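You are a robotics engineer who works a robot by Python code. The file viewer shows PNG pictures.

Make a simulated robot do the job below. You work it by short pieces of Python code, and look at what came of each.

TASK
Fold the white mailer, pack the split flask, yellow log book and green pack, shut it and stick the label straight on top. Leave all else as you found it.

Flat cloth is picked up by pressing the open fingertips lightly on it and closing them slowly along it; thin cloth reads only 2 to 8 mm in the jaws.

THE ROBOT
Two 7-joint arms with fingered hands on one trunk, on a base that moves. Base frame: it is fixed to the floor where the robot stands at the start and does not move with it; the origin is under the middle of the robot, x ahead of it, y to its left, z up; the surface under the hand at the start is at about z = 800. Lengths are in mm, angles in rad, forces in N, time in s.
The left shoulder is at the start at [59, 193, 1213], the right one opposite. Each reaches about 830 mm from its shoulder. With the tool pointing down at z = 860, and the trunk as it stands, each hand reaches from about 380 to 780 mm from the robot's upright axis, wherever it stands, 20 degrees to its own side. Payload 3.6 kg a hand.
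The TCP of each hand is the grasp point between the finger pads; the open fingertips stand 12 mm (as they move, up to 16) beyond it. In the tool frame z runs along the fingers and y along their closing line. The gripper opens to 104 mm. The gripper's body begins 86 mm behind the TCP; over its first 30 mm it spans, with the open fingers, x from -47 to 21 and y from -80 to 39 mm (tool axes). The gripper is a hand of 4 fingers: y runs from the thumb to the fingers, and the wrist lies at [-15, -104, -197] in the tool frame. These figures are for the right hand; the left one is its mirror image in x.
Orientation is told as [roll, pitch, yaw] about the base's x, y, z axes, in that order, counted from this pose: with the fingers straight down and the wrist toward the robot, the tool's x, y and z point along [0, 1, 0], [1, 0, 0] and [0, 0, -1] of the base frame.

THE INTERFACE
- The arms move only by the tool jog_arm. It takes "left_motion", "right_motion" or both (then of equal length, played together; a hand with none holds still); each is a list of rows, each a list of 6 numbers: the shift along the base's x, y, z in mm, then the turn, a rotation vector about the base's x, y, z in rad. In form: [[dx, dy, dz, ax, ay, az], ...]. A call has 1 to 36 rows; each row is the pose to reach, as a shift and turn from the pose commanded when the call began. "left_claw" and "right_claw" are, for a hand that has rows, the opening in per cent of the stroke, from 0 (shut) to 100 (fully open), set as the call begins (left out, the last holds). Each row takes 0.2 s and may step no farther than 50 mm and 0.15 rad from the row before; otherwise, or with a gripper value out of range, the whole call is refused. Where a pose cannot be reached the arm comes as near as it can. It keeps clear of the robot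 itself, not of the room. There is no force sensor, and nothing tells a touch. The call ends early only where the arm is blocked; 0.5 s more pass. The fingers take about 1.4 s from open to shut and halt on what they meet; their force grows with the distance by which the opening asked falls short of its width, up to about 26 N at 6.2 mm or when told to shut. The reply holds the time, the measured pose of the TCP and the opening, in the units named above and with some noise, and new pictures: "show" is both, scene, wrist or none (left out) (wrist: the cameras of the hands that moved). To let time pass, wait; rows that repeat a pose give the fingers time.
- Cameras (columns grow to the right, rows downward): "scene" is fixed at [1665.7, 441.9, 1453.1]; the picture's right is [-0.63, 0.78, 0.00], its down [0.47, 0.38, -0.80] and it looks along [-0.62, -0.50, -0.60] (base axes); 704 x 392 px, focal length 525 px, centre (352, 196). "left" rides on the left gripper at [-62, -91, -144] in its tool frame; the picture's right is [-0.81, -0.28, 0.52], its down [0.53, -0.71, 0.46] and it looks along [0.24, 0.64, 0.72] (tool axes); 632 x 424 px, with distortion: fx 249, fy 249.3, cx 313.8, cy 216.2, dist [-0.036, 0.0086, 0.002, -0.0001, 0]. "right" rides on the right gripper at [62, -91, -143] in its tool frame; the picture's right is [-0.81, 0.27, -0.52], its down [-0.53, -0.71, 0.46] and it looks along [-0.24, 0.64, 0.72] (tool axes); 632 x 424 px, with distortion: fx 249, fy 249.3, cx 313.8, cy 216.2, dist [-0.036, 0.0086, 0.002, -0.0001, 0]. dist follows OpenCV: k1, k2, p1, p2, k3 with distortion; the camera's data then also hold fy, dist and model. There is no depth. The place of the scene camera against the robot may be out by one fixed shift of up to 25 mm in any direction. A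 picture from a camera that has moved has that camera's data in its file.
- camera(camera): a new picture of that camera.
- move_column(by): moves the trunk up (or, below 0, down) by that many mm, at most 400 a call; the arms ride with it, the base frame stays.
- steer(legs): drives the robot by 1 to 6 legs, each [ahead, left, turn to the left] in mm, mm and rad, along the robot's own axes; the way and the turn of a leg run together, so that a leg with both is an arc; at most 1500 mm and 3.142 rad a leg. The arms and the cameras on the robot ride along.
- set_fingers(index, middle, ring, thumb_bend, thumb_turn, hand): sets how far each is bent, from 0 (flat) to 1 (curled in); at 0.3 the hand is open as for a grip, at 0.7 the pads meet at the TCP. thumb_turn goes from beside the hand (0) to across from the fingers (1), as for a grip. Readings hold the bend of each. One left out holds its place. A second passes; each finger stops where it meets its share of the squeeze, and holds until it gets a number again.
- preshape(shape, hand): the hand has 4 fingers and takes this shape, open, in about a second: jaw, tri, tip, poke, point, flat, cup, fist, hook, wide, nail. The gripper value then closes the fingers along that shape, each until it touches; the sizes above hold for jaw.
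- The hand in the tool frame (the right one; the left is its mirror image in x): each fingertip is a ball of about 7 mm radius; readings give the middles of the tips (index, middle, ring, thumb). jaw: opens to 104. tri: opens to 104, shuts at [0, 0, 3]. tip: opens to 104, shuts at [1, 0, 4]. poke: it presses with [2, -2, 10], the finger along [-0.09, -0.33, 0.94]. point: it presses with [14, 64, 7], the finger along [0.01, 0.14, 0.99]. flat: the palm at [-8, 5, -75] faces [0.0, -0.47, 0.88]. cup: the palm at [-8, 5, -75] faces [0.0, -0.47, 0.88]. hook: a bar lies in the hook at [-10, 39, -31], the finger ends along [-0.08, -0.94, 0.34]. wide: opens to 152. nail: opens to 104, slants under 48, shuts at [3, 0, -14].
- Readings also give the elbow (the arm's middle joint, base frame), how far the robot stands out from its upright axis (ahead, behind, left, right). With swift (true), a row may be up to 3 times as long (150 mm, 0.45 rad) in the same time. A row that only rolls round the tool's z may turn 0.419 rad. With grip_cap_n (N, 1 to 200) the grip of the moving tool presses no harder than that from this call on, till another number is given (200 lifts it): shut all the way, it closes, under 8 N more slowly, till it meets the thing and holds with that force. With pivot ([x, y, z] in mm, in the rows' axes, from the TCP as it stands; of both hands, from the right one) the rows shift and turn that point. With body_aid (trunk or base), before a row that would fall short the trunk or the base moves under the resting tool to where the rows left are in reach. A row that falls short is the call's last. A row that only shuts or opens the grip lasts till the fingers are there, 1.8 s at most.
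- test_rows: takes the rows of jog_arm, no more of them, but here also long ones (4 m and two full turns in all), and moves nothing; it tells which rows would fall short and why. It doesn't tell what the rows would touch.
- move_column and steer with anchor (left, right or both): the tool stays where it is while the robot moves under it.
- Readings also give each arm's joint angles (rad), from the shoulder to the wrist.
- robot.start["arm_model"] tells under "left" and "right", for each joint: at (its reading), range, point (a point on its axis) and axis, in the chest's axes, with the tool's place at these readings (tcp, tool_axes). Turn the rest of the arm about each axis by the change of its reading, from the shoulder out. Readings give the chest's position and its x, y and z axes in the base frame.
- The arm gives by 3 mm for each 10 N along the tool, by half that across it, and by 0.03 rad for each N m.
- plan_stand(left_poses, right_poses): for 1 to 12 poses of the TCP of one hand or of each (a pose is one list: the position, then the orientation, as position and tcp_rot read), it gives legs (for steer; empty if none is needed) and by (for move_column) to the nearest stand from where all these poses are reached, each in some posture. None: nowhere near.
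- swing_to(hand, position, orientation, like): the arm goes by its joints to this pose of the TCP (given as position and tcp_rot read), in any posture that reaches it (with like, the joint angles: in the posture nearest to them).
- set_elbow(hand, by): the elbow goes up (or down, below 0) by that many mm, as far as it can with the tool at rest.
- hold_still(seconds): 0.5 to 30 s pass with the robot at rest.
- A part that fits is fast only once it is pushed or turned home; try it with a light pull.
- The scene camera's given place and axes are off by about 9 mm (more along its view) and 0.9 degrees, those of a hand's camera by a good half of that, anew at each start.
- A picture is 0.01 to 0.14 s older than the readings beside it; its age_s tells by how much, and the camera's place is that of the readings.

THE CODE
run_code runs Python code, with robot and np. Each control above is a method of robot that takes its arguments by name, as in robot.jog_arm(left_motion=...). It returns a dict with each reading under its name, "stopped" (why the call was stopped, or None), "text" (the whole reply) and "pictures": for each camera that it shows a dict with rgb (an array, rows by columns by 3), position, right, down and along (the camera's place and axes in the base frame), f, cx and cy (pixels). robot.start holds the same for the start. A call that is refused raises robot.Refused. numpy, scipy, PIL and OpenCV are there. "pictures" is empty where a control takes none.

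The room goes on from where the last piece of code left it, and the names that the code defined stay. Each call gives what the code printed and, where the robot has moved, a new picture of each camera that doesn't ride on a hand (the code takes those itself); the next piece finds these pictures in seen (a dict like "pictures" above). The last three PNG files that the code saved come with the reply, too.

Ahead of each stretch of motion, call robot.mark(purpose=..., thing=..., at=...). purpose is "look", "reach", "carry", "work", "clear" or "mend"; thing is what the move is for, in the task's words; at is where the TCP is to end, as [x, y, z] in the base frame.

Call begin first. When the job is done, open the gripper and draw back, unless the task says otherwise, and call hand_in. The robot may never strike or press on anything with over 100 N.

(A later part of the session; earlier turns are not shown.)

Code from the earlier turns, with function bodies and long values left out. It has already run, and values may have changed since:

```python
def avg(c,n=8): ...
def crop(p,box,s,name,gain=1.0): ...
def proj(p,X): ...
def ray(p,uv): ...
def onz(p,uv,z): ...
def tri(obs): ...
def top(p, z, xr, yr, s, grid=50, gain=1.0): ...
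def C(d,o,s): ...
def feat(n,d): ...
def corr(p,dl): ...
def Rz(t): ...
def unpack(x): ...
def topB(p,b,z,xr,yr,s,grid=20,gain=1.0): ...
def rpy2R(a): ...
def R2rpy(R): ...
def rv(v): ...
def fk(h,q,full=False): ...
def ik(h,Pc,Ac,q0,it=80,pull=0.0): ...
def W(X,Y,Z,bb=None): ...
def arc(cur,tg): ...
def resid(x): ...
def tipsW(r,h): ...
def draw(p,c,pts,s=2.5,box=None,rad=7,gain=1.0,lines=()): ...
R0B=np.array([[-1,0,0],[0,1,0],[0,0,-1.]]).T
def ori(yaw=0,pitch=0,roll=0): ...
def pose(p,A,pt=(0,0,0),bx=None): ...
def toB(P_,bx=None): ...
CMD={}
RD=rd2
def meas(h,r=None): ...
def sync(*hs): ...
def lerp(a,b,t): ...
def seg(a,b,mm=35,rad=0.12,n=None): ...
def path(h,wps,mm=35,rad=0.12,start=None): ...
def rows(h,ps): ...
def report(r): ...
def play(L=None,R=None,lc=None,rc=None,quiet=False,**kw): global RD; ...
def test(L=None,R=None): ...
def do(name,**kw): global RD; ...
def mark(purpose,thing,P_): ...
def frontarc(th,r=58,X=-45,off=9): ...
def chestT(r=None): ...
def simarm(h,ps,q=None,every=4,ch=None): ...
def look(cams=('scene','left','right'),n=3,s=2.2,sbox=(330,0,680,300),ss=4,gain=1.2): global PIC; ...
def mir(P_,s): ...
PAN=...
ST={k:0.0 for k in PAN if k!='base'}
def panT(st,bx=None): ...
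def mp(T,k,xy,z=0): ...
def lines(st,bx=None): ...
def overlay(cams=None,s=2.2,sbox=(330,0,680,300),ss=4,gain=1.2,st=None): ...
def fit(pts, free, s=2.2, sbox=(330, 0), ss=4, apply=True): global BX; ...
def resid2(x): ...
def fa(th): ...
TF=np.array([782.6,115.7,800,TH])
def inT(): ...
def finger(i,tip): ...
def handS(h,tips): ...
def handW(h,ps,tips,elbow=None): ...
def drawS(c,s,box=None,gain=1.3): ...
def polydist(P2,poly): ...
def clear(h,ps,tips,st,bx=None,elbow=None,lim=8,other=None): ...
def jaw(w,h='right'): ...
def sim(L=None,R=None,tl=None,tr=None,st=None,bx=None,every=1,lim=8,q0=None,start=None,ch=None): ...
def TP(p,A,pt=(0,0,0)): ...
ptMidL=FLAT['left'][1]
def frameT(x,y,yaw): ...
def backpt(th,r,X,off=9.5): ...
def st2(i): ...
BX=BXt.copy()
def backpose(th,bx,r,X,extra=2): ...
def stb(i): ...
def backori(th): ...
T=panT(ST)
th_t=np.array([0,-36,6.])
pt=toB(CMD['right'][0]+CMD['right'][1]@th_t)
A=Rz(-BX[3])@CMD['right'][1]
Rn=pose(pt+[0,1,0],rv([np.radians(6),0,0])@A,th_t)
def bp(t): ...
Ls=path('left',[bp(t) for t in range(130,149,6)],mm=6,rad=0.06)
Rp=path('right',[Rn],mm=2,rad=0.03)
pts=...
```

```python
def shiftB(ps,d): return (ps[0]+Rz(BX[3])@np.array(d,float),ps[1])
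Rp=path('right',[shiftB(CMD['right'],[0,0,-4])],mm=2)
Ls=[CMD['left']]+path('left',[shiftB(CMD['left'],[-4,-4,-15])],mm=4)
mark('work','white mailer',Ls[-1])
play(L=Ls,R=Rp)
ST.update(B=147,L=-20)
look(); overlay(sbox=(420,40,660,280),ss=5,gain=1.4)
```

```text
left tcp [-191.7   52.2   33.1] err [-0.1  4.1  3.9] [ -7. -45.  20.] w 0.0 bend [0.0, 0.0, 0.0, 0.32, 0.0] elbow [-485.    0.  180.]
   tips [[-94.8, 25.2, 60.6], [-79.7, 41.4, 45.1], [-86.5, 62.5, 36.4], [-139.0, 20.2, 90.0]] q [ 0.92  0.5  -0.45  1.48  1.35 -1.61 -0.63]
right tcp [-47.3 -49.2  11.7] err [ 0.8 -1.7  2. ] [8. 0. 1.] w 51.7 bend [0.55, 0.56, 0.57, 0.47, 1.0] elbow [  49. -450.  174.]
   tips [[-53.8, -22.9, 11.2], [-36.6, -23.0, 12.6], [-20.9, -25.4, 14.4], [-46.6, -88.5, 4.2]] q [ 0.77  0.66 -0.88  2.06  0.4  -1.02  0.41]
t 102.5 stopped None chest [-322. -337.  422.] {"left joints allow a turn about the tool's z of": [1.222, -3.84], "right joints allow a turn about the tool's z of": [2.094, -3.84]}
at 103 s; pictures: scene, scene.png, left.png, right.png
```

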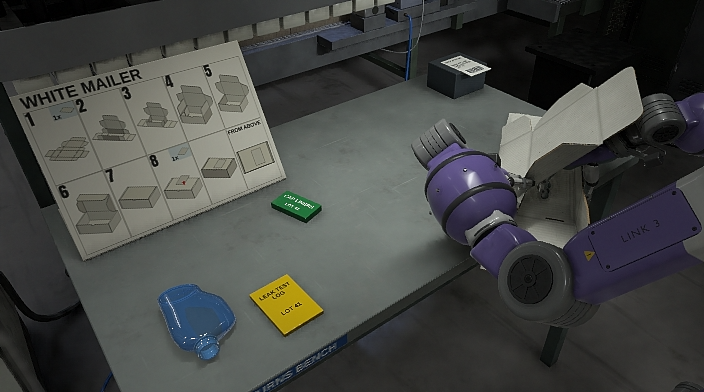

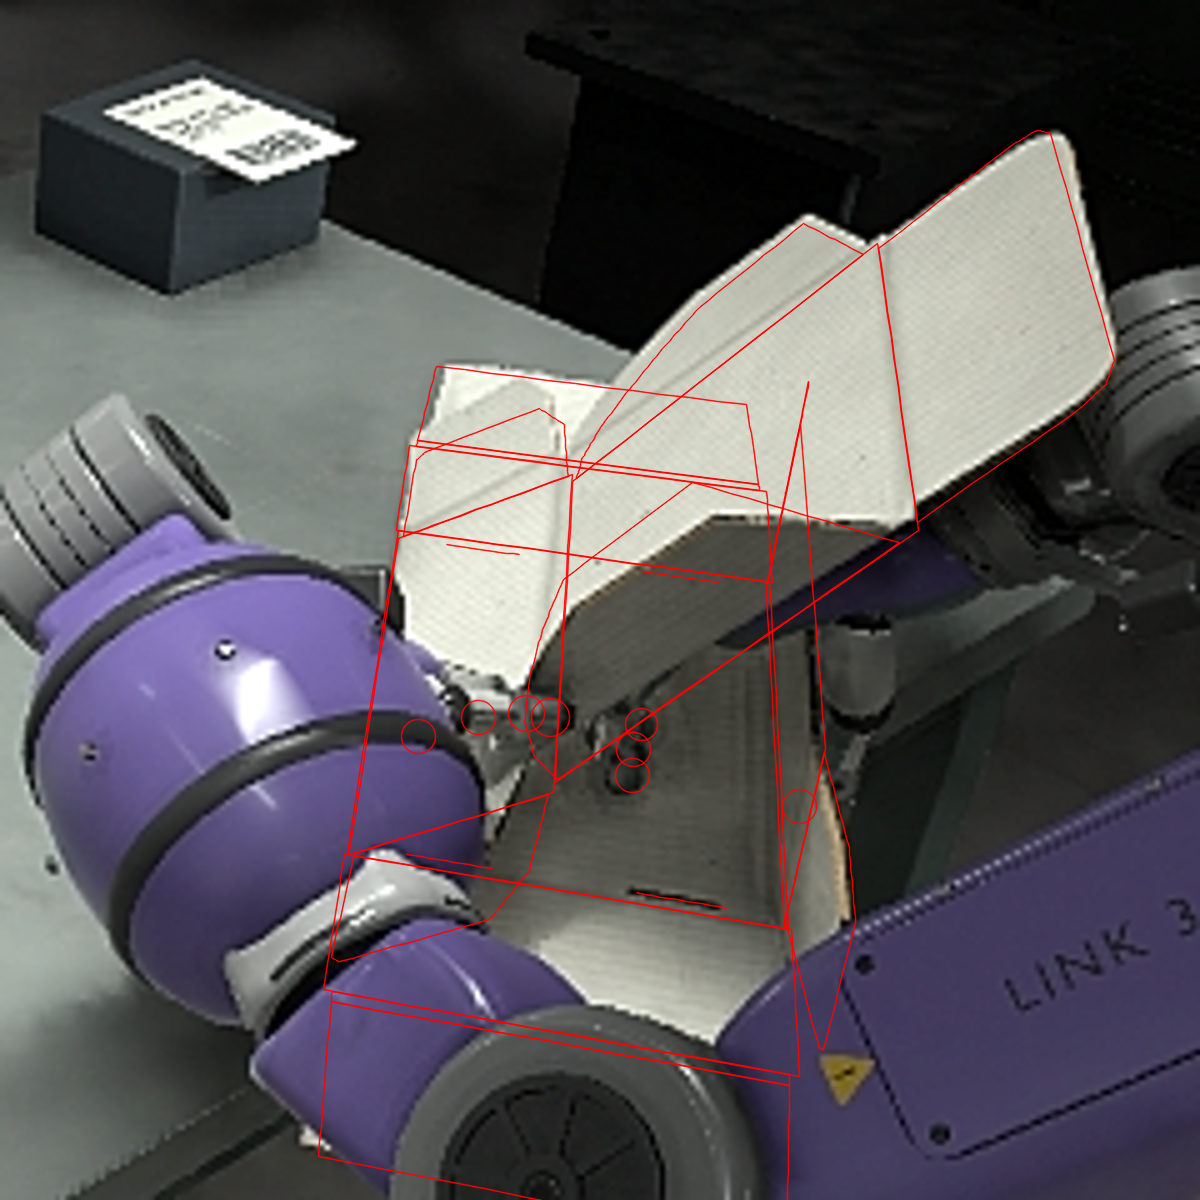

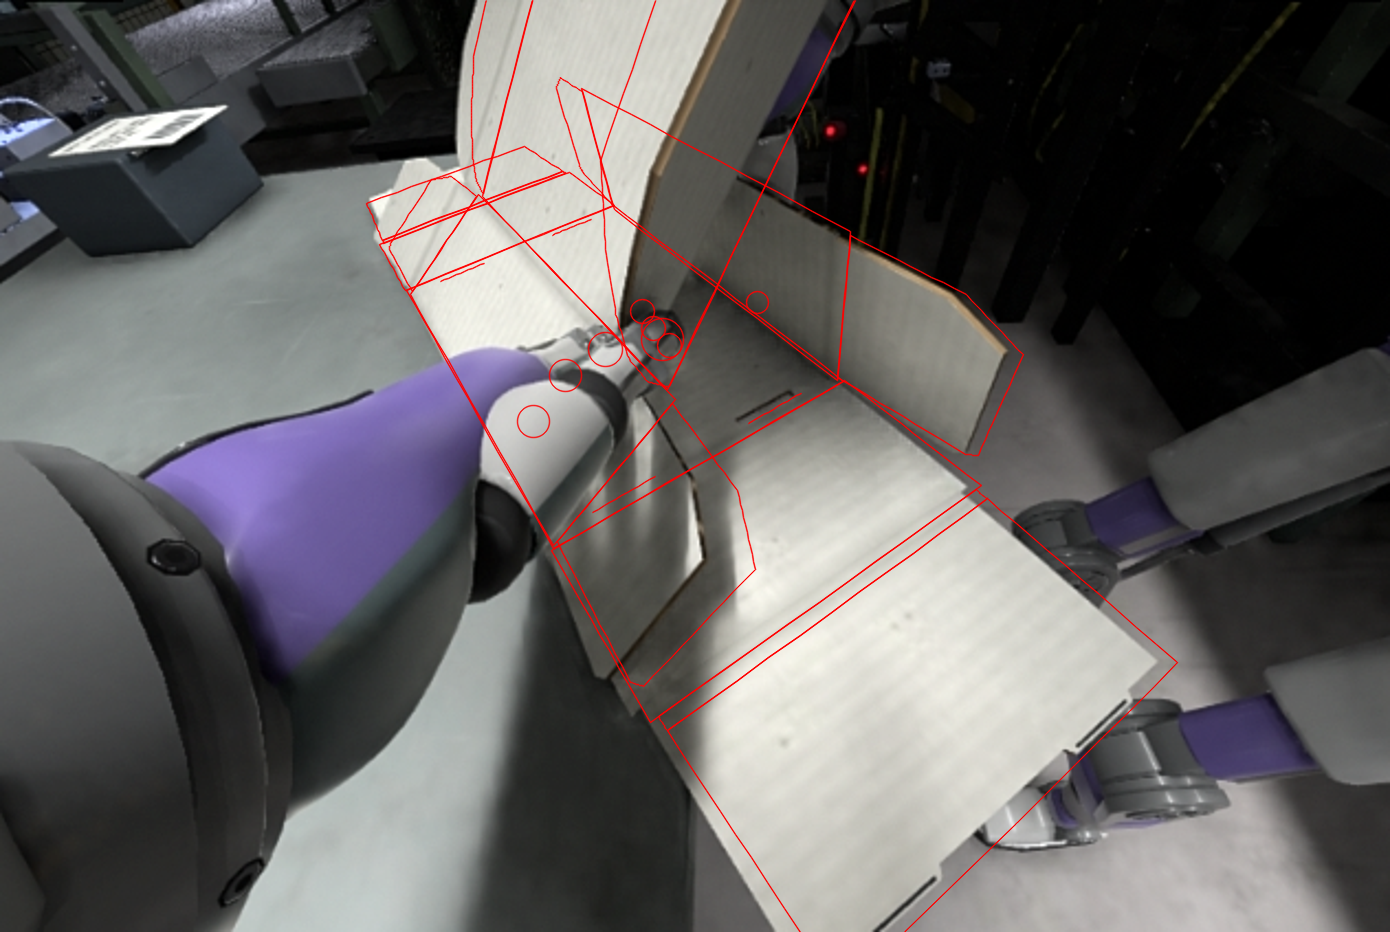

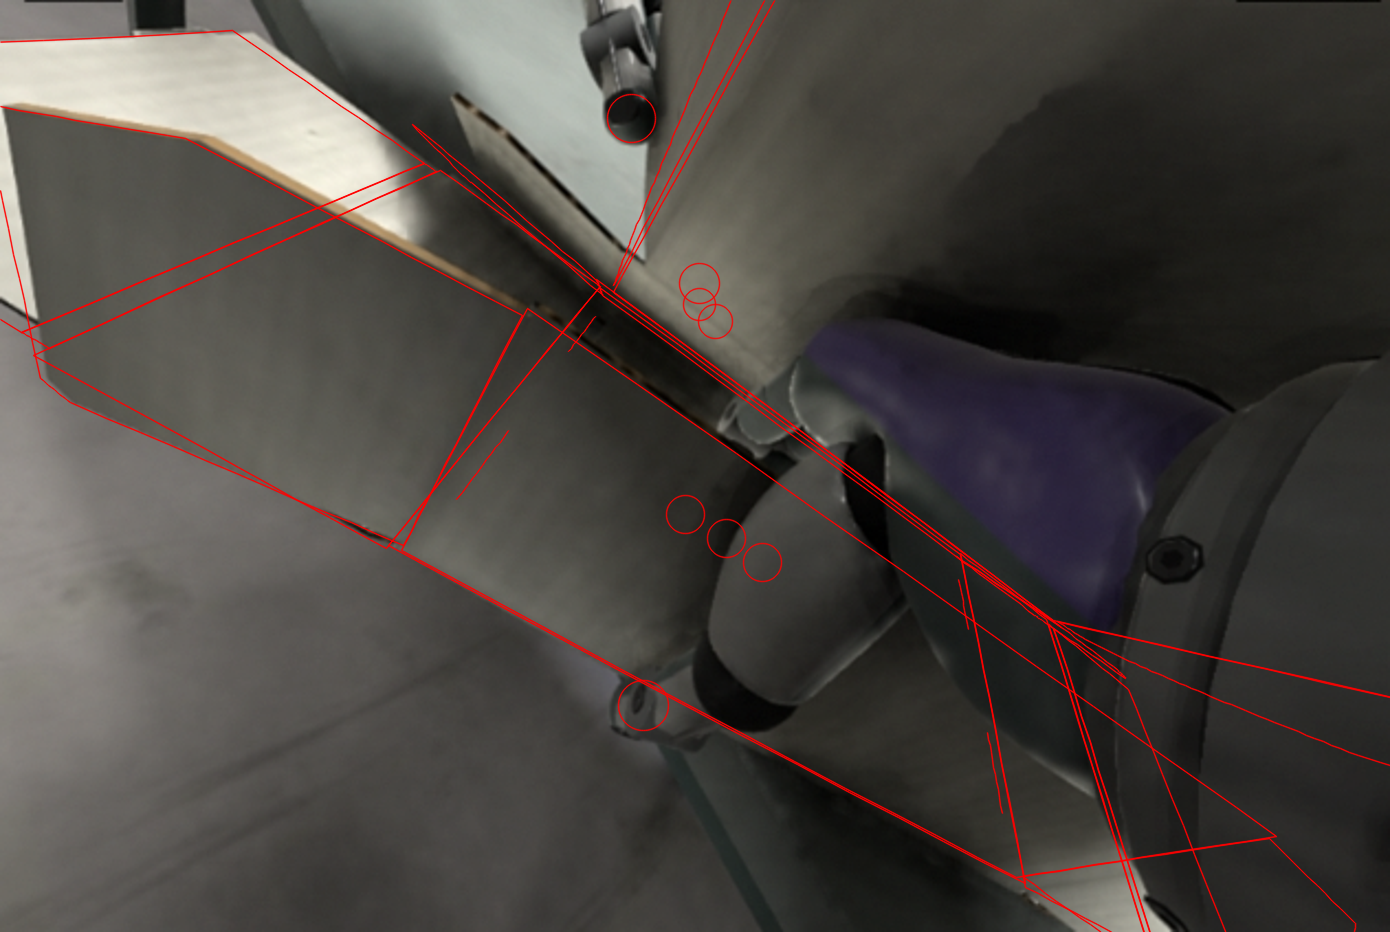

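```python
def bp(t,r,X): return backpose(t,BX,r,X,extra=1)
wp=[bp(135,64,-94),bp(120,66,-98),bp(105,68,-102),bp(90,68,-108),bp(76,66,-116)]
Ls=path('left',wp,mm=14,rad=0.1)
A=backori(70)
Ls+=path('left',[pose(backpt(69,62,-150,26),A,ptMidL),pose(backpt(66,50,-182,28),A,ptMidL)],mm=18,start=Ls[-1])
test(Ls)
Rp=path('right',[shiftB(CMD['right'],[0,0,-2])])
mark('clear','white mailer',Ls[-1])
play(L=Ls,R=Rp)
ST.update(B=72,L=-3,Wl=-33,EBl=0)
look(); overlay(sbox=(400,0,660,280),ss=4.5,gain=1.4)
```

```text
test: every row is in reach
left fingertips at the last pose, as now bent (base frame): [[964.0, 129.0, 850.0], [954.0, 108.0, 840.0], [966.0, 92.0, 825.0], [1008.0, 155.0, 868.0]]
left tcp [-284.5  124.2   -5.8] err [-2.5 -0.9 -0.6] [-2.  4. -2.] w 0.0 bend [0.01, 0.0, 0.0, 0.32, 0.0] elbow [-520.   -1.  185.]
   tips [[-202.5, 112.8, 42.5], [-183.7, 127.3, 33.5], [-186.6, 149.4, 25.4], [-249.1, 106.3, 68.7]] q [ 0.84  0.58 -0.18  1.02  1.64 -1.65 -1.18]
right tcp [-49.3 -47.9  11.3] err [-1.1 -0.4  3.6] [12.  0.  1.] w 49.5 bend [0.54, 0.55, 0.57, 0.49, 1.0] elbow [  47. -451.  177.]
   tips [[-55.6, -19.4, 10.4], [-37.9, -20.7, 11.1], [-22.9, -24.1, 14.1], [-48.0, -85.4, 4.0]] q [ 0.77  0.66 -0.88  2.05  0.39 -1.01  0.41]
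t 105.9 stopped None chest [-322. -337.  422.] {"left joints allow a turn about the tool's z of": [0.524, -3.84], "right joints allow a turn about the tool's z of": [2.094, -3.84]}
at 106 s; pictures: scene, scene.png, left.png, right.png
```

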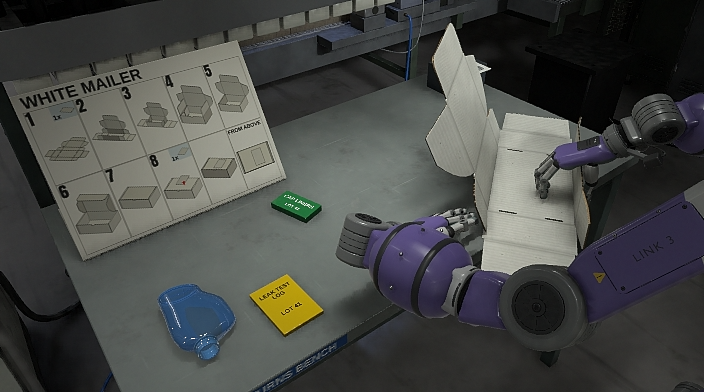

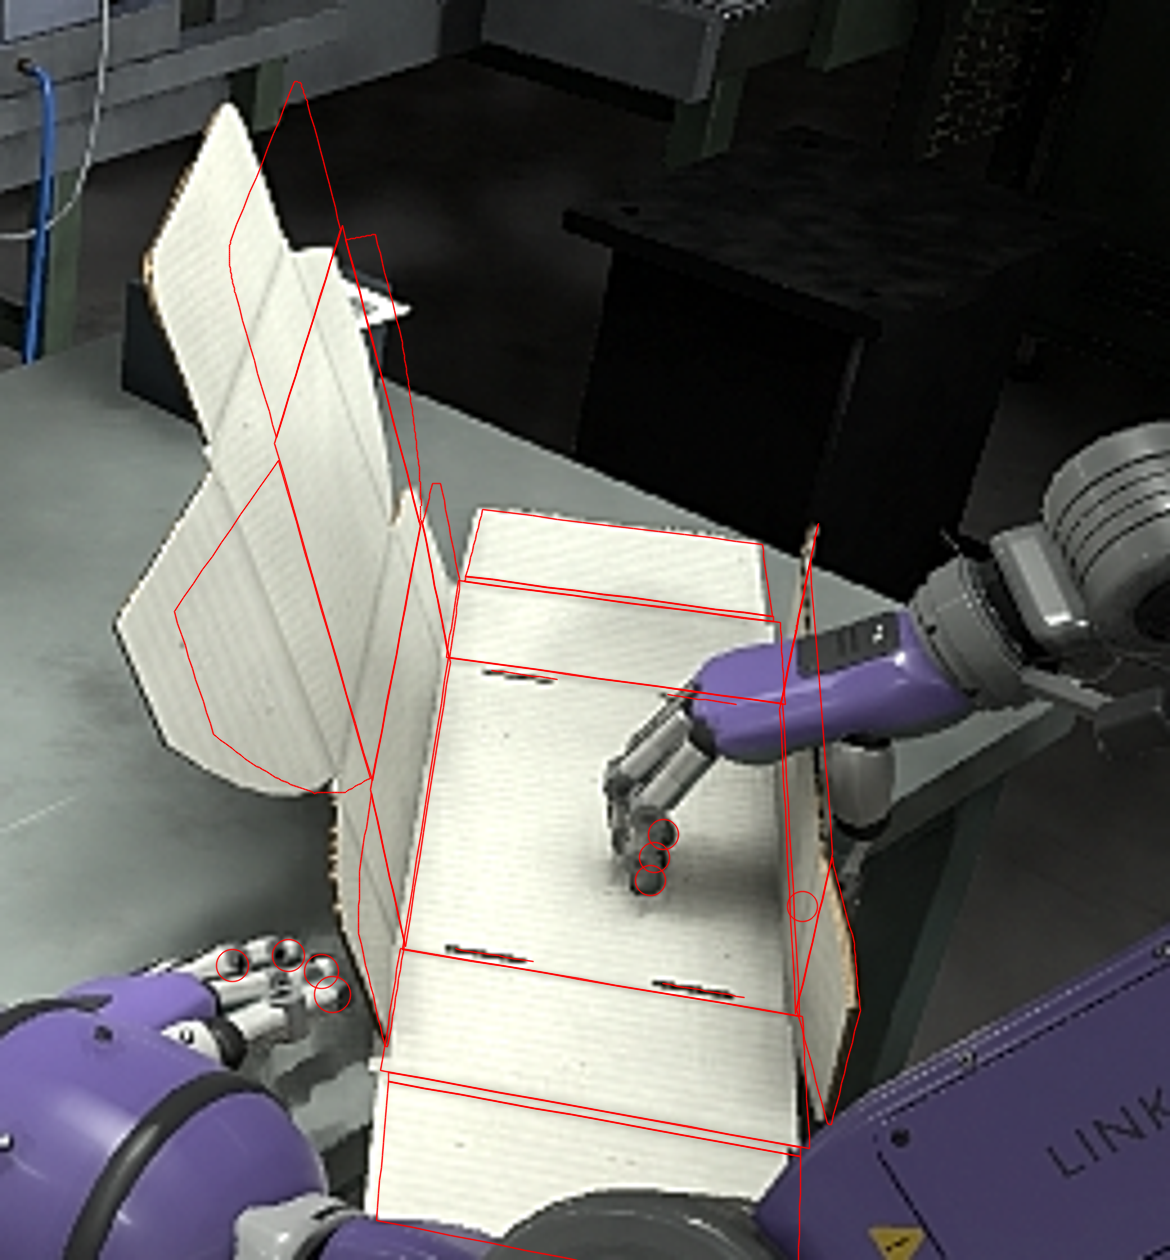

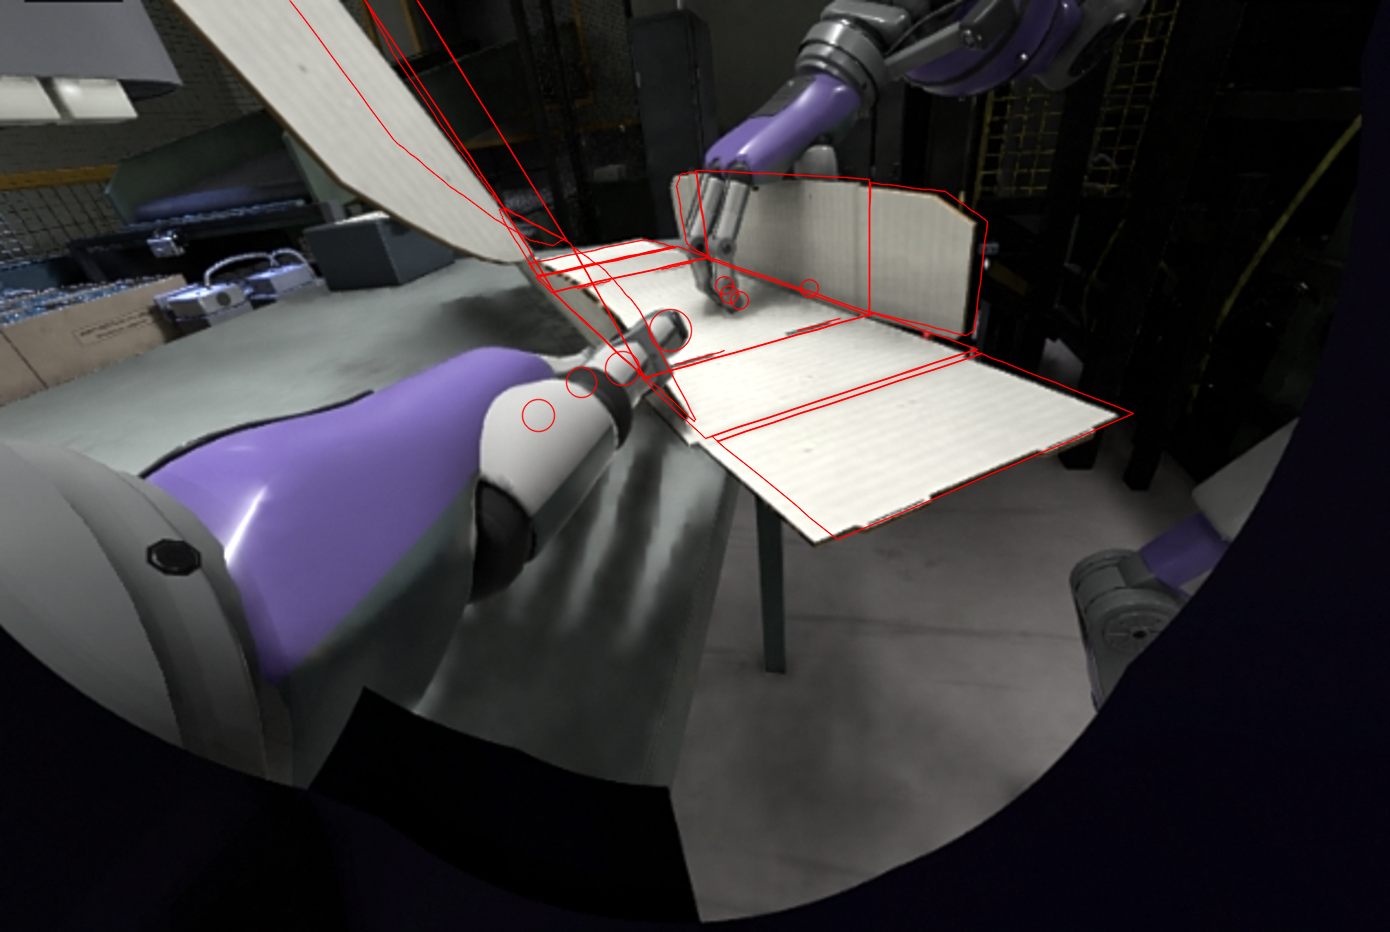

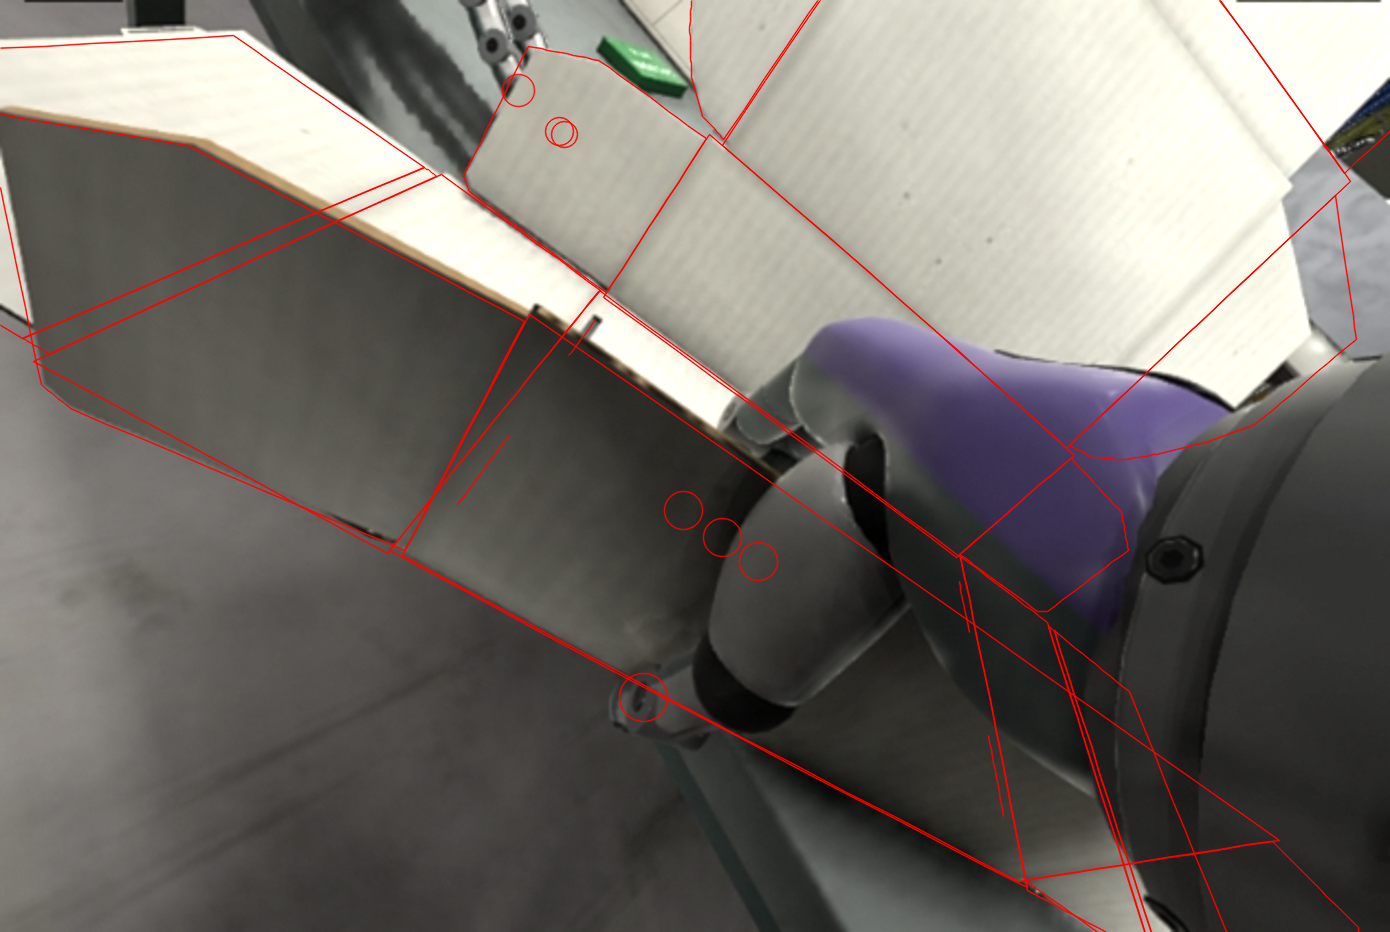

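```python
ST.update(B=64,L=-2,Wl=-33,EBl=0,dz=0,tx=0,ty=0)
pts=[('scene','L',(-116.5,325),(204,449)),('scene','Wl',(-189.1,291.9),(116,628)),('scene','Wl',(-189.1,235.4),(165,744)),('scene','Wr',(189.1,291.9),(330,248)),('scene','T',(107,397),(228,103)),('scene','T',(-107,397),(146,265)),('scene','base',(-119.7,-59.8),(735,995)),('scene','base',(-119.7,-26.8),(653,983)),('scene','base',(-119.7,26.8),(526,961)),('scene','base',(-119.7,59.8),(446,948)),('scene','base',(119.7,59.8),(482,672)),('scene','base',(119.7,26.8),(553,681)),('scene','Ir',(297.5,75.8),(478,509)),('scene','Ir',(297.5,-75.8),(760,541)),('scene','B',(-123.2,165),(336,790)),
('right','EBl',(-200.8,146.8),(527,47)),('right','EBl',(-175.1,159.5),(600,61)),('right','EFl',(-175.1,-159.5),(208,138)),('right','F',(-123.2,-164.8),(538,306)),('right','Il',(-297.5,75.8),(245,30)),('right','B',(-123.2,165),(712,133)),('right','L',(116.5,325),(1293,186)),
('left','base',(-119.7,-59.8),(835,320)),('left','base',(-119.7,-26.8),(785,333)),('left','Ol',(-210,83),(690,445)),('left','Il',(-297.5,-75.8),(1119,414)),('left','Il',(-297.5,75.8),(815,541)),('left','EFl',(-200.8,-146.8),(980,224)),('left','EFl',(-175.1,-159.5),(938,194))]
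fit(pts,['x','y','yaw','F','B','L','T','EBl','Wl','EFl'],sbox=(400,0),ss=4.5); inT(); report(RD)
overlay(['scene','left'],sbox=(400,0,660,280),ss=4.5,gain=1.4)
```

```text
{'x': -0.3, 'y': 5.0, 'yaw': -0.3, 'F': 91.9, 'B': 67.2, 'L': -3.3, 'T': -0.1, 'EBl': 5.3, 'Wl': -34.5, 'EFl': -6.7} res [1.4 0.6 0.4 0.6 0.6 3.6 1.1 0.9 1.3 0.8 0.3 1.  0.7 1.7 1.  3.9 2.7 0.9 1.  2.1 1.4 0.8 0.9 2.7 1.9 3.5 3.6 0.7 0.9]
box in table frame [ 51.9 -32.    0. ] 35.6
left tcp [-284.8  117.9   -5.8] err [-2.5 -0.9 -0.6] [-2.  4. -2.] w 0.0 bend [0.01, 0.0, 0.0, 0.32, 0.0] elbow [-520.   -8.  185.]
   tips [[-202.7, 106.9, 42.5], [-184.0, 121.5, 33.5], [-187.0, 143.6, 25.4], [-249.3, 100.2, 68.7]] q [ 0.84  0.58 -0.18  1.02  1.64 -1.65 -1.18]
right tcp [-48.7 -53.   11.3] err [-1.1 -0.4  3.6] [12.  0.  1.] w 49.5 bend [0.54, 0.55, 0.57, 0.49, 1.0] elbow [  50. -456.  177.]
   tips [[-55.3, -24.6, 10.4], [-37.6, -25.8, 11.1], [-22.5, -29.2, 14.1], [-47.3, -90.5, 4.0]] q [ 0.77  0.66 -0.88  2.05  0.39 -1.01  0.41]
t 105.9 stopped None chest [-320. -343.  421.] {"left joints allow a turn about the tool's z of": [0.524, -3.84], "right joints allow a turn about the tool's z of": [2.094, -3.84]}
at 106 s; pictures: scene.png, left.png
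```

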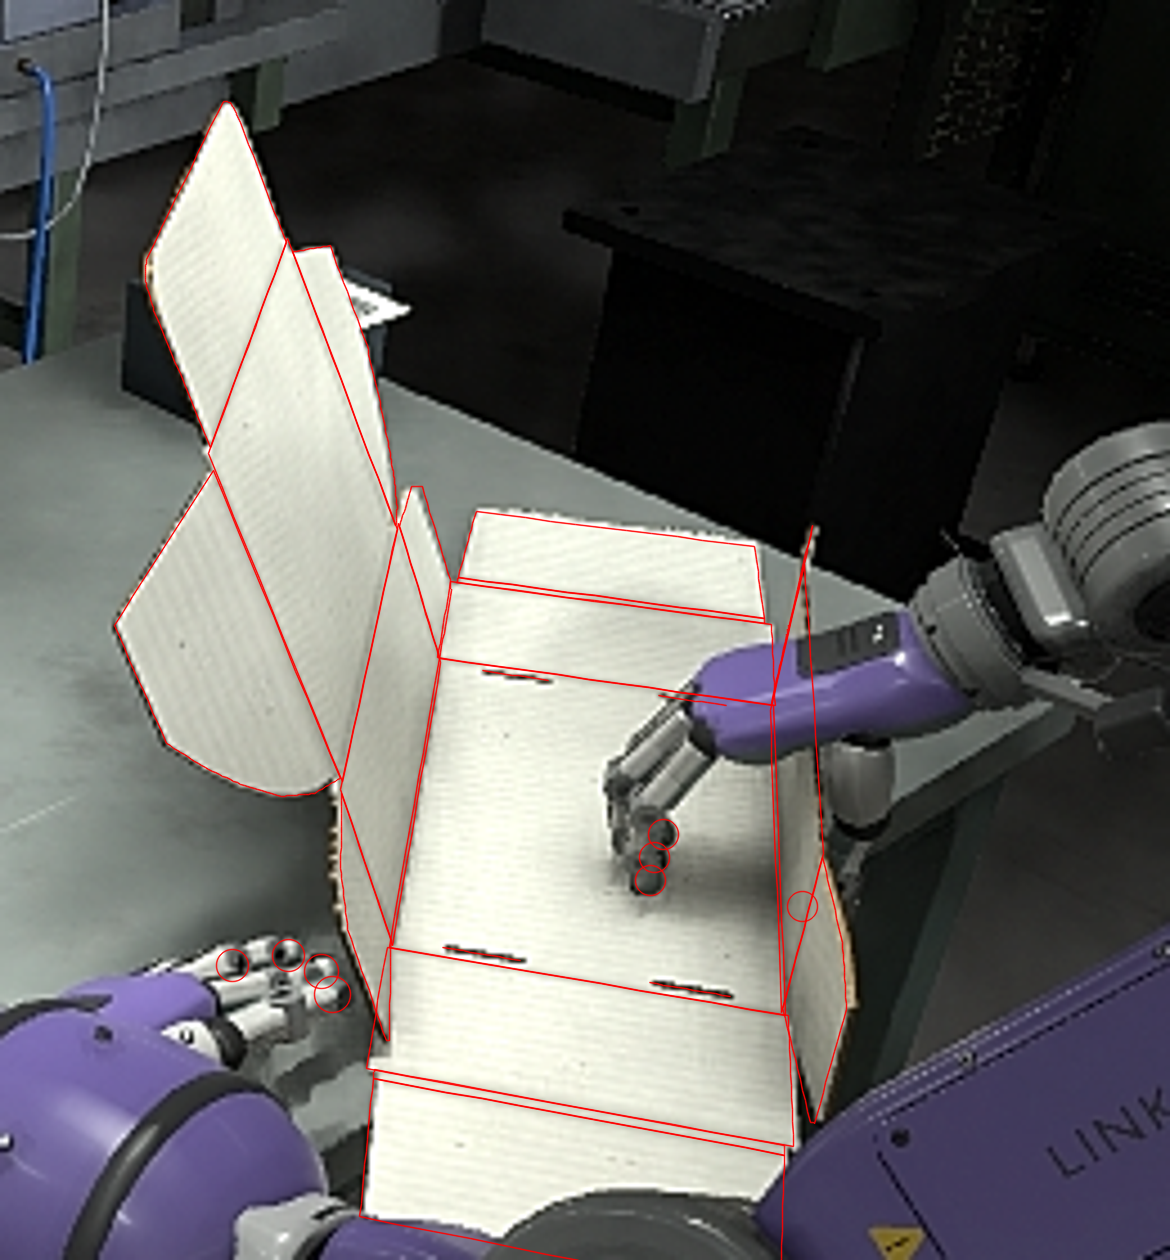

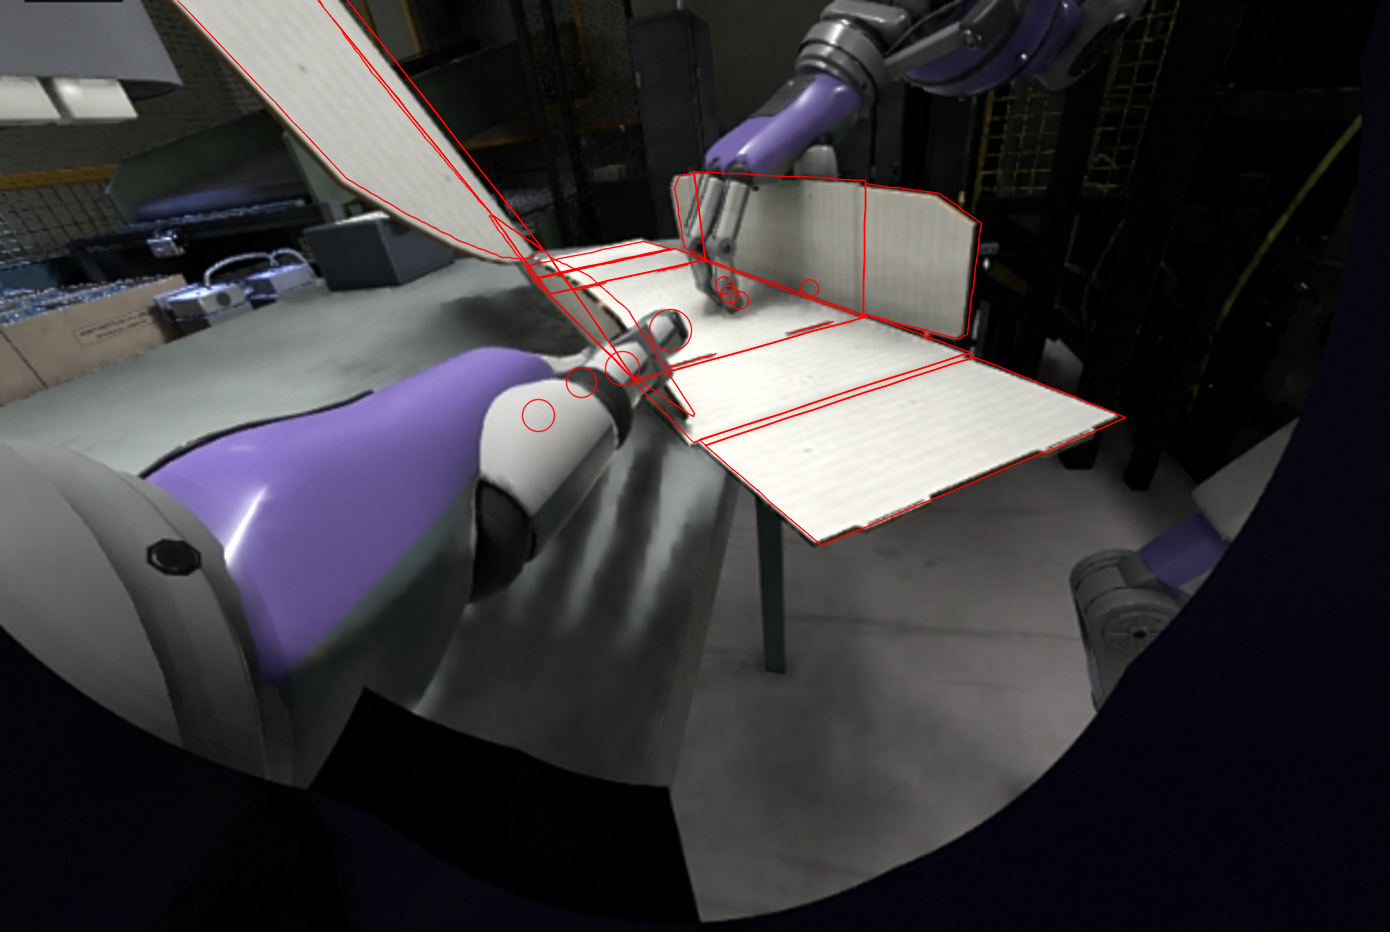

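```python
print(BX, ST)
print(PAN)
look(['scene','left','right'],3)
overlay(['scene','left','right'])
```

```text
[740.11 159.51 800.     3.52] {'F': np.float64(91.90972401461899), 'B': np.float64(67.16559804116119), 'L': np.float64(-3.3310034436245024), 'T': np.float64(-0.11829699604681775), 'EBr': 0.0, 'EFr': np.float64(-7.014649466302585), 'Or': np.float64(-0.3280395362061896), 'Gr': 0.0, 'Ir': 0.0, 'Wr': 0.0, 'EBl': np.float64(5.29577817851377), 'EFl': np.float64(-6.730991286023831), 'Ol': 0, 'Gl': 0.0, 'Il': 0.0, 'Wl': np.float64(-34.503918588944885), 'tx': 0, 'ty': 0, 'dz': 0}
{'base': (None, None, None, [(-126.3, -82.0), (126.3, -82.0), (126.3, 82.0), (-126.3, 82.0)]), 'F': ('base', (0, -82.0), (-1, 0), [(-123.2, -82.0), (123.2, -82.0), (123.2, -164.8), (-123.2, -164.8)]), 'B': ('base', (0, 82.0), (1, 0), [(-123.2, 82.0), (123.2, 82.0), (123.2, 165), (-123.2, 165)]), 'L': ('B', (0, 165), (1, 0), [(-116.5, 165), (116.5, 165), (116.5, 325), (-116.5, 325)]), 'T': ('L', (0, 325), (1, 0), [(-111, 325), (111, 325), (111, 386), (107, 397), (96, 401.5), (-96, 401.5), (-107, 397), (-111, 386)]), 'EBr': ('B', (123.2, 0), (0, -1), [(123.2, 84.5), (196, 85), (200.8, 89), (200.8, 146.8), (175.1, 159.5), (123.2, 163)]), 'EFr': ('F', (123.2, 0), (0, -1), [(123.2, -84.5), (196, -85), (200.8, -89), (200.8, -146.8), (175.1, -159.5), (123.2, -163)]), 'Or': ('base', (126.3, 0), (0, -1), [(126.3, -83), (210, -83), (210, 83), (126.3, 83)]), 'Gr': ('Or', (210, 0), (0, -1), [(210, -79.7), (215.8, -79.5), (215.8, 79.5), (210, 79.7)]), 'Ir': ('Gr', (215.8, 0), (0, -1), [(215.8, -79.5), (297.5, -75.8), (297.5, 75.8), (215.8, 79.5)]), 'Wr': ('L', (116.5, 0), (0, -1), [(116.5, 167), (132, 170), (148, 180), (163, 196), (177, 215), (189.1, 235.4), (189.1, 291.9), (116.5, 318)]), 'EBl': ('B', (-123.2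, 0), (0, 1), [(-123.2, 84.5), (-196, 85), (-200.8, 89), (-200.8, 146.8), (-175.1, 159.5), (-123.2, 163)]), 'EFl': ('F', (-123.2, 0), (0, 1), [(-123.2, -84.5), (-196, -85), (-200.8, -89), (-200.8, -146.8), (-175.1, -159.5), (-123.2, -163)]), 'Ol': ('base', (-126.3, 0), (0, 1), [(-126.3, -83), (-210, -83), (-210, 83), (-126.3, 83)]), 'Gl': ('Ol', (-210, 0), (0, 1), [(-210, -79.7), (-215.8, -79.5), (-215.8, 79.5), (-210, 79.7)]), 'Il': ('Gl', (-215.8, 0), (0, 1), [(-215.8, -79.5), (-297.5, -75.8), (-297.5, 75.8), (-215.8, 79.5)]), 'Wl': ('L', (-116.5, 0), (0, 1), [(-116.5, 167), (-132, 170), (-148, 180), (-163, 196), (-177, 215), (-189.1, 235.4), (-189.1, 291.9), (-116.5, 318)])}
at 106 s; pictures: scene.png, left.png, right.png
```

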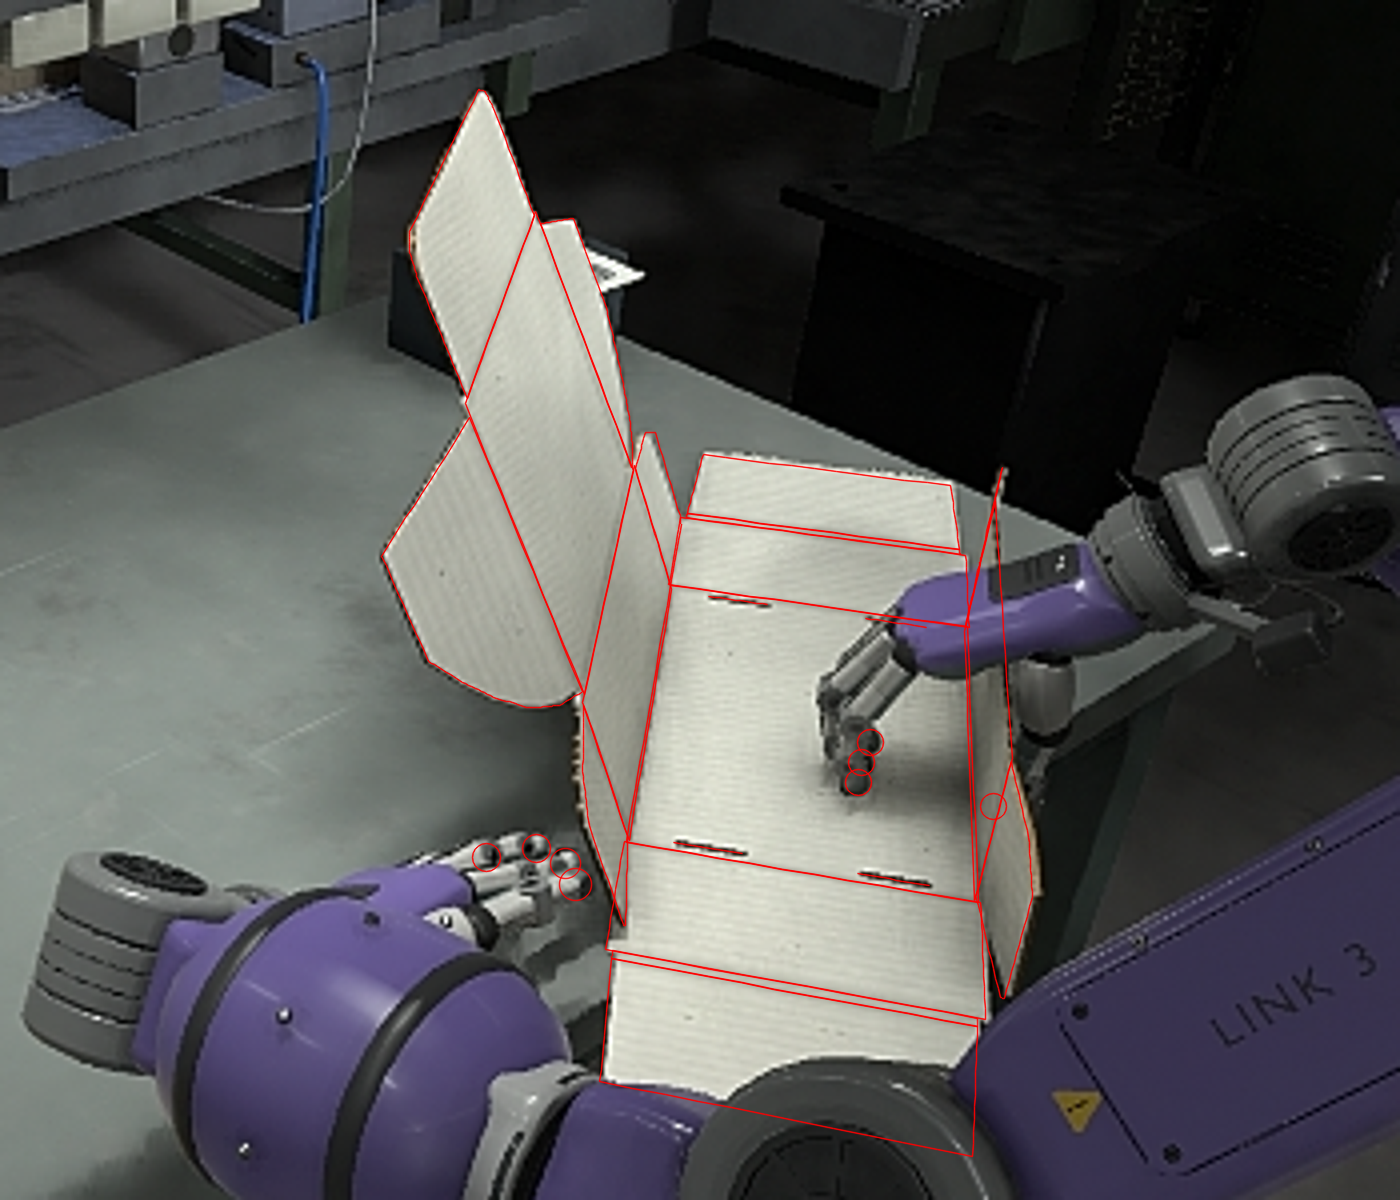

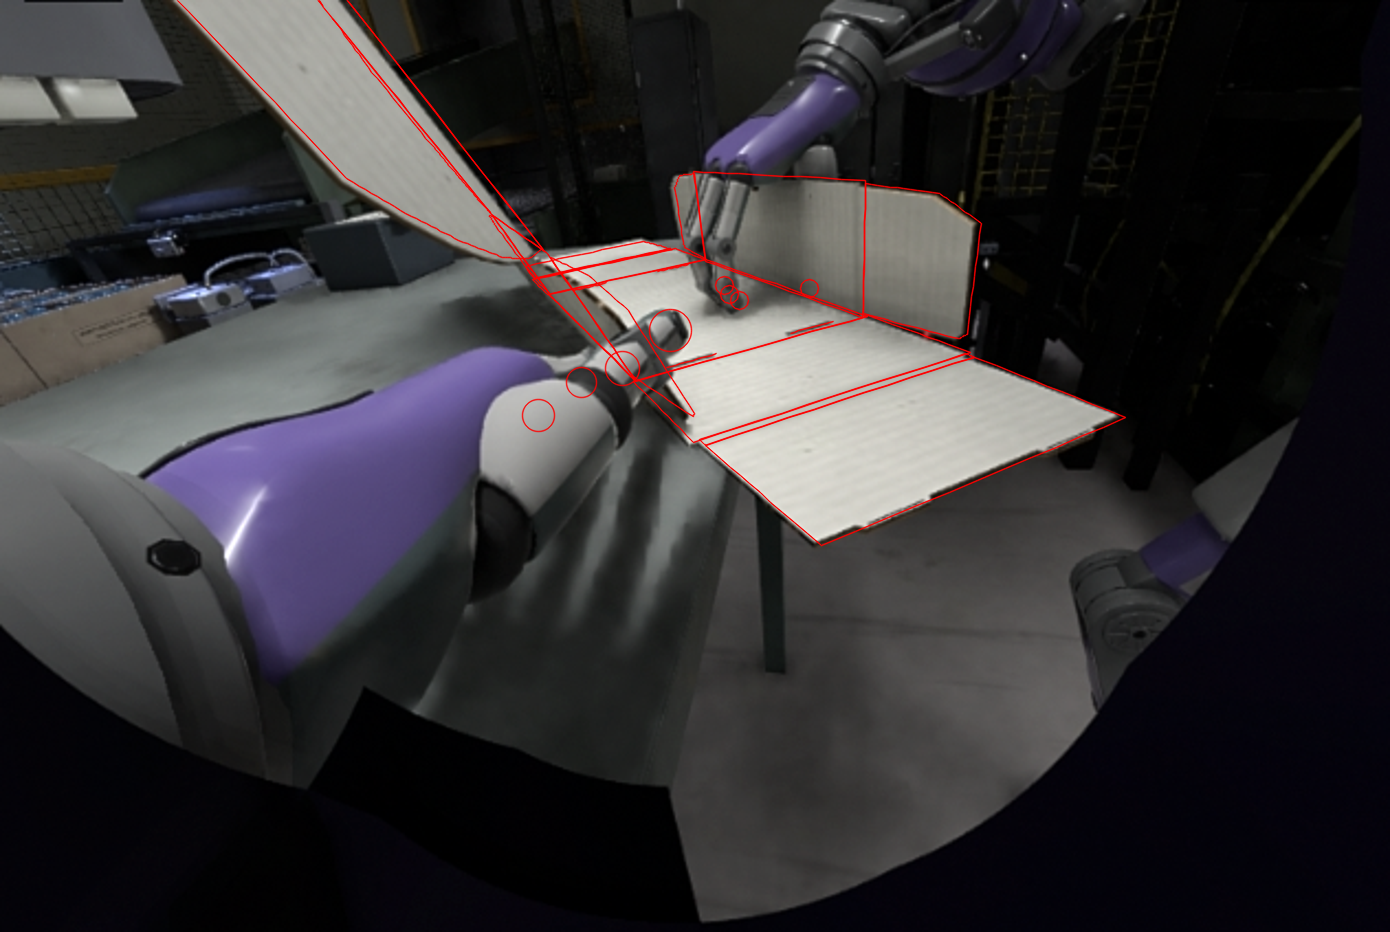

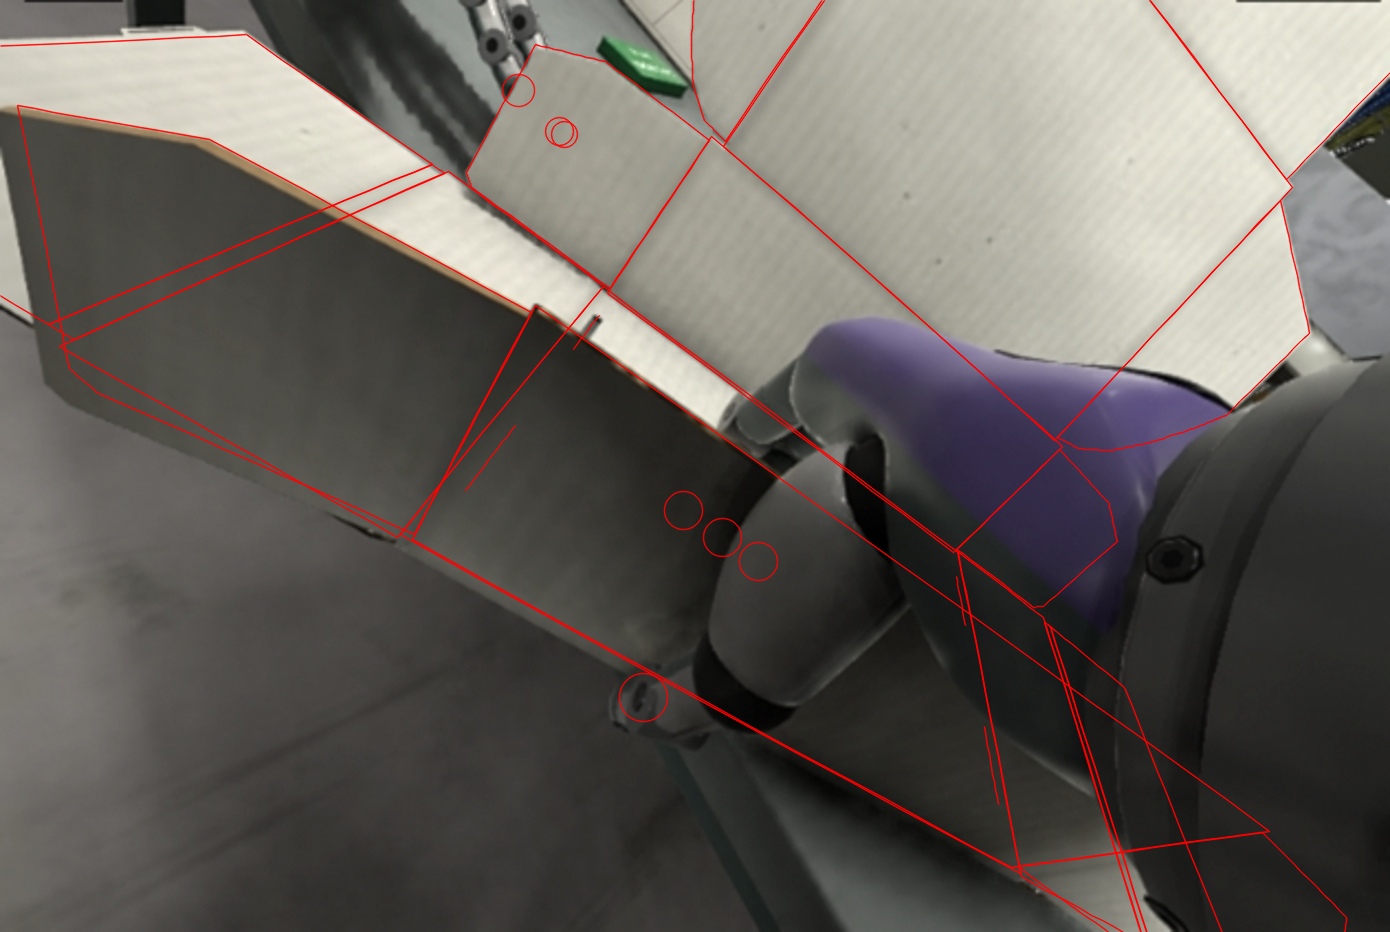

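```python
print(R0B)
S,N=handS('right',jaw(83))
for s_,n_ in zip(S,N): print(n_,s_.round(0))
try:
    import matplotlib; print('mpl',matplotlib.__version__)
except Exception as e: print(e)
```

```text
[[-1.  0.  0.]
 [ 0.  1.  0.]
 [ 0.  0. -1.]]
idx0 [ 11.  30. -66.   9.]
idx1 [ 10.  39. -50.   9.]
idx2 [  9.  49. -33.   9.]
idx3 [  8.  50. -22.   8.]
idx4 [  7.  51. -11.   8.]
idx5 [ 7. 50. -3.  8.]
idx6 [ 6. 48.  5.  8.]
mid0 [-10.  33. -68.   9.]
mid1 [-10.  46. -51.   9.]
mid2 [-11.  59. -35.   9.]
mid3 [-11.  58. -22.   8.]
mid4 [-11.  58. -10.   8.]
mid5 [-11.  53.  -2.   8.]
mid6 [-11.  48.   5.   8.]
ring0 [-30.  28. -68.   9.]
ring1 [-29.  41. -53.   9.]
ring2 [-28.  54. -37.   9.]
ring3 [-28.  55. -26.   8.]
ring4 [-28.  55. -14.   8.]
ring5 [-27.  52.  -6.   8.]
ring6 [-27.  50.   1.   8.]
th0 [  7. -33. -79.  14.]
th1 [  6. -41. -62.  15.]
th2 [  5. -46. -45.  12.]
th3 [  3. -49. -30.  10.]
th4 [  2. -50. -15.  10.]
th5 [  0. -50.   4.   8.]
th6 [ -0. -50.   8.   7.]
palm [  8.  22. -76.  13.]
palm [  8.   2. -89.  14.]
palm [   8.  -18. -100.   16.]
palm [   2.  -36. -112.   19.]
palm [-12.  22. -76.  13.]
palm [-12.   2. -89.  14.]
palm [ -12.  -18. -100.   16.]
palm [ -12.  -36. -112.   19.]
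palm [-33.  22. -76.  13.]
palm [-33.   2. -89.  14.]
palm [ -33.  -18. -100.   16.]
palm [ -27.  -36. -112.   19.]
flange [ -15.  -58. -135.   36.]
flange [ -15.  -78. -162.   34.]
wrist [ -15. -104. -197.   45.]
cam [  62.  -91. -143.   14.]
cam [  66. -100. -158.   20.]
cam [  35.  -80. -148.   12.]
No module named 'matplotlib'
at 106 s; pictures: none, as the robot has not moved
```

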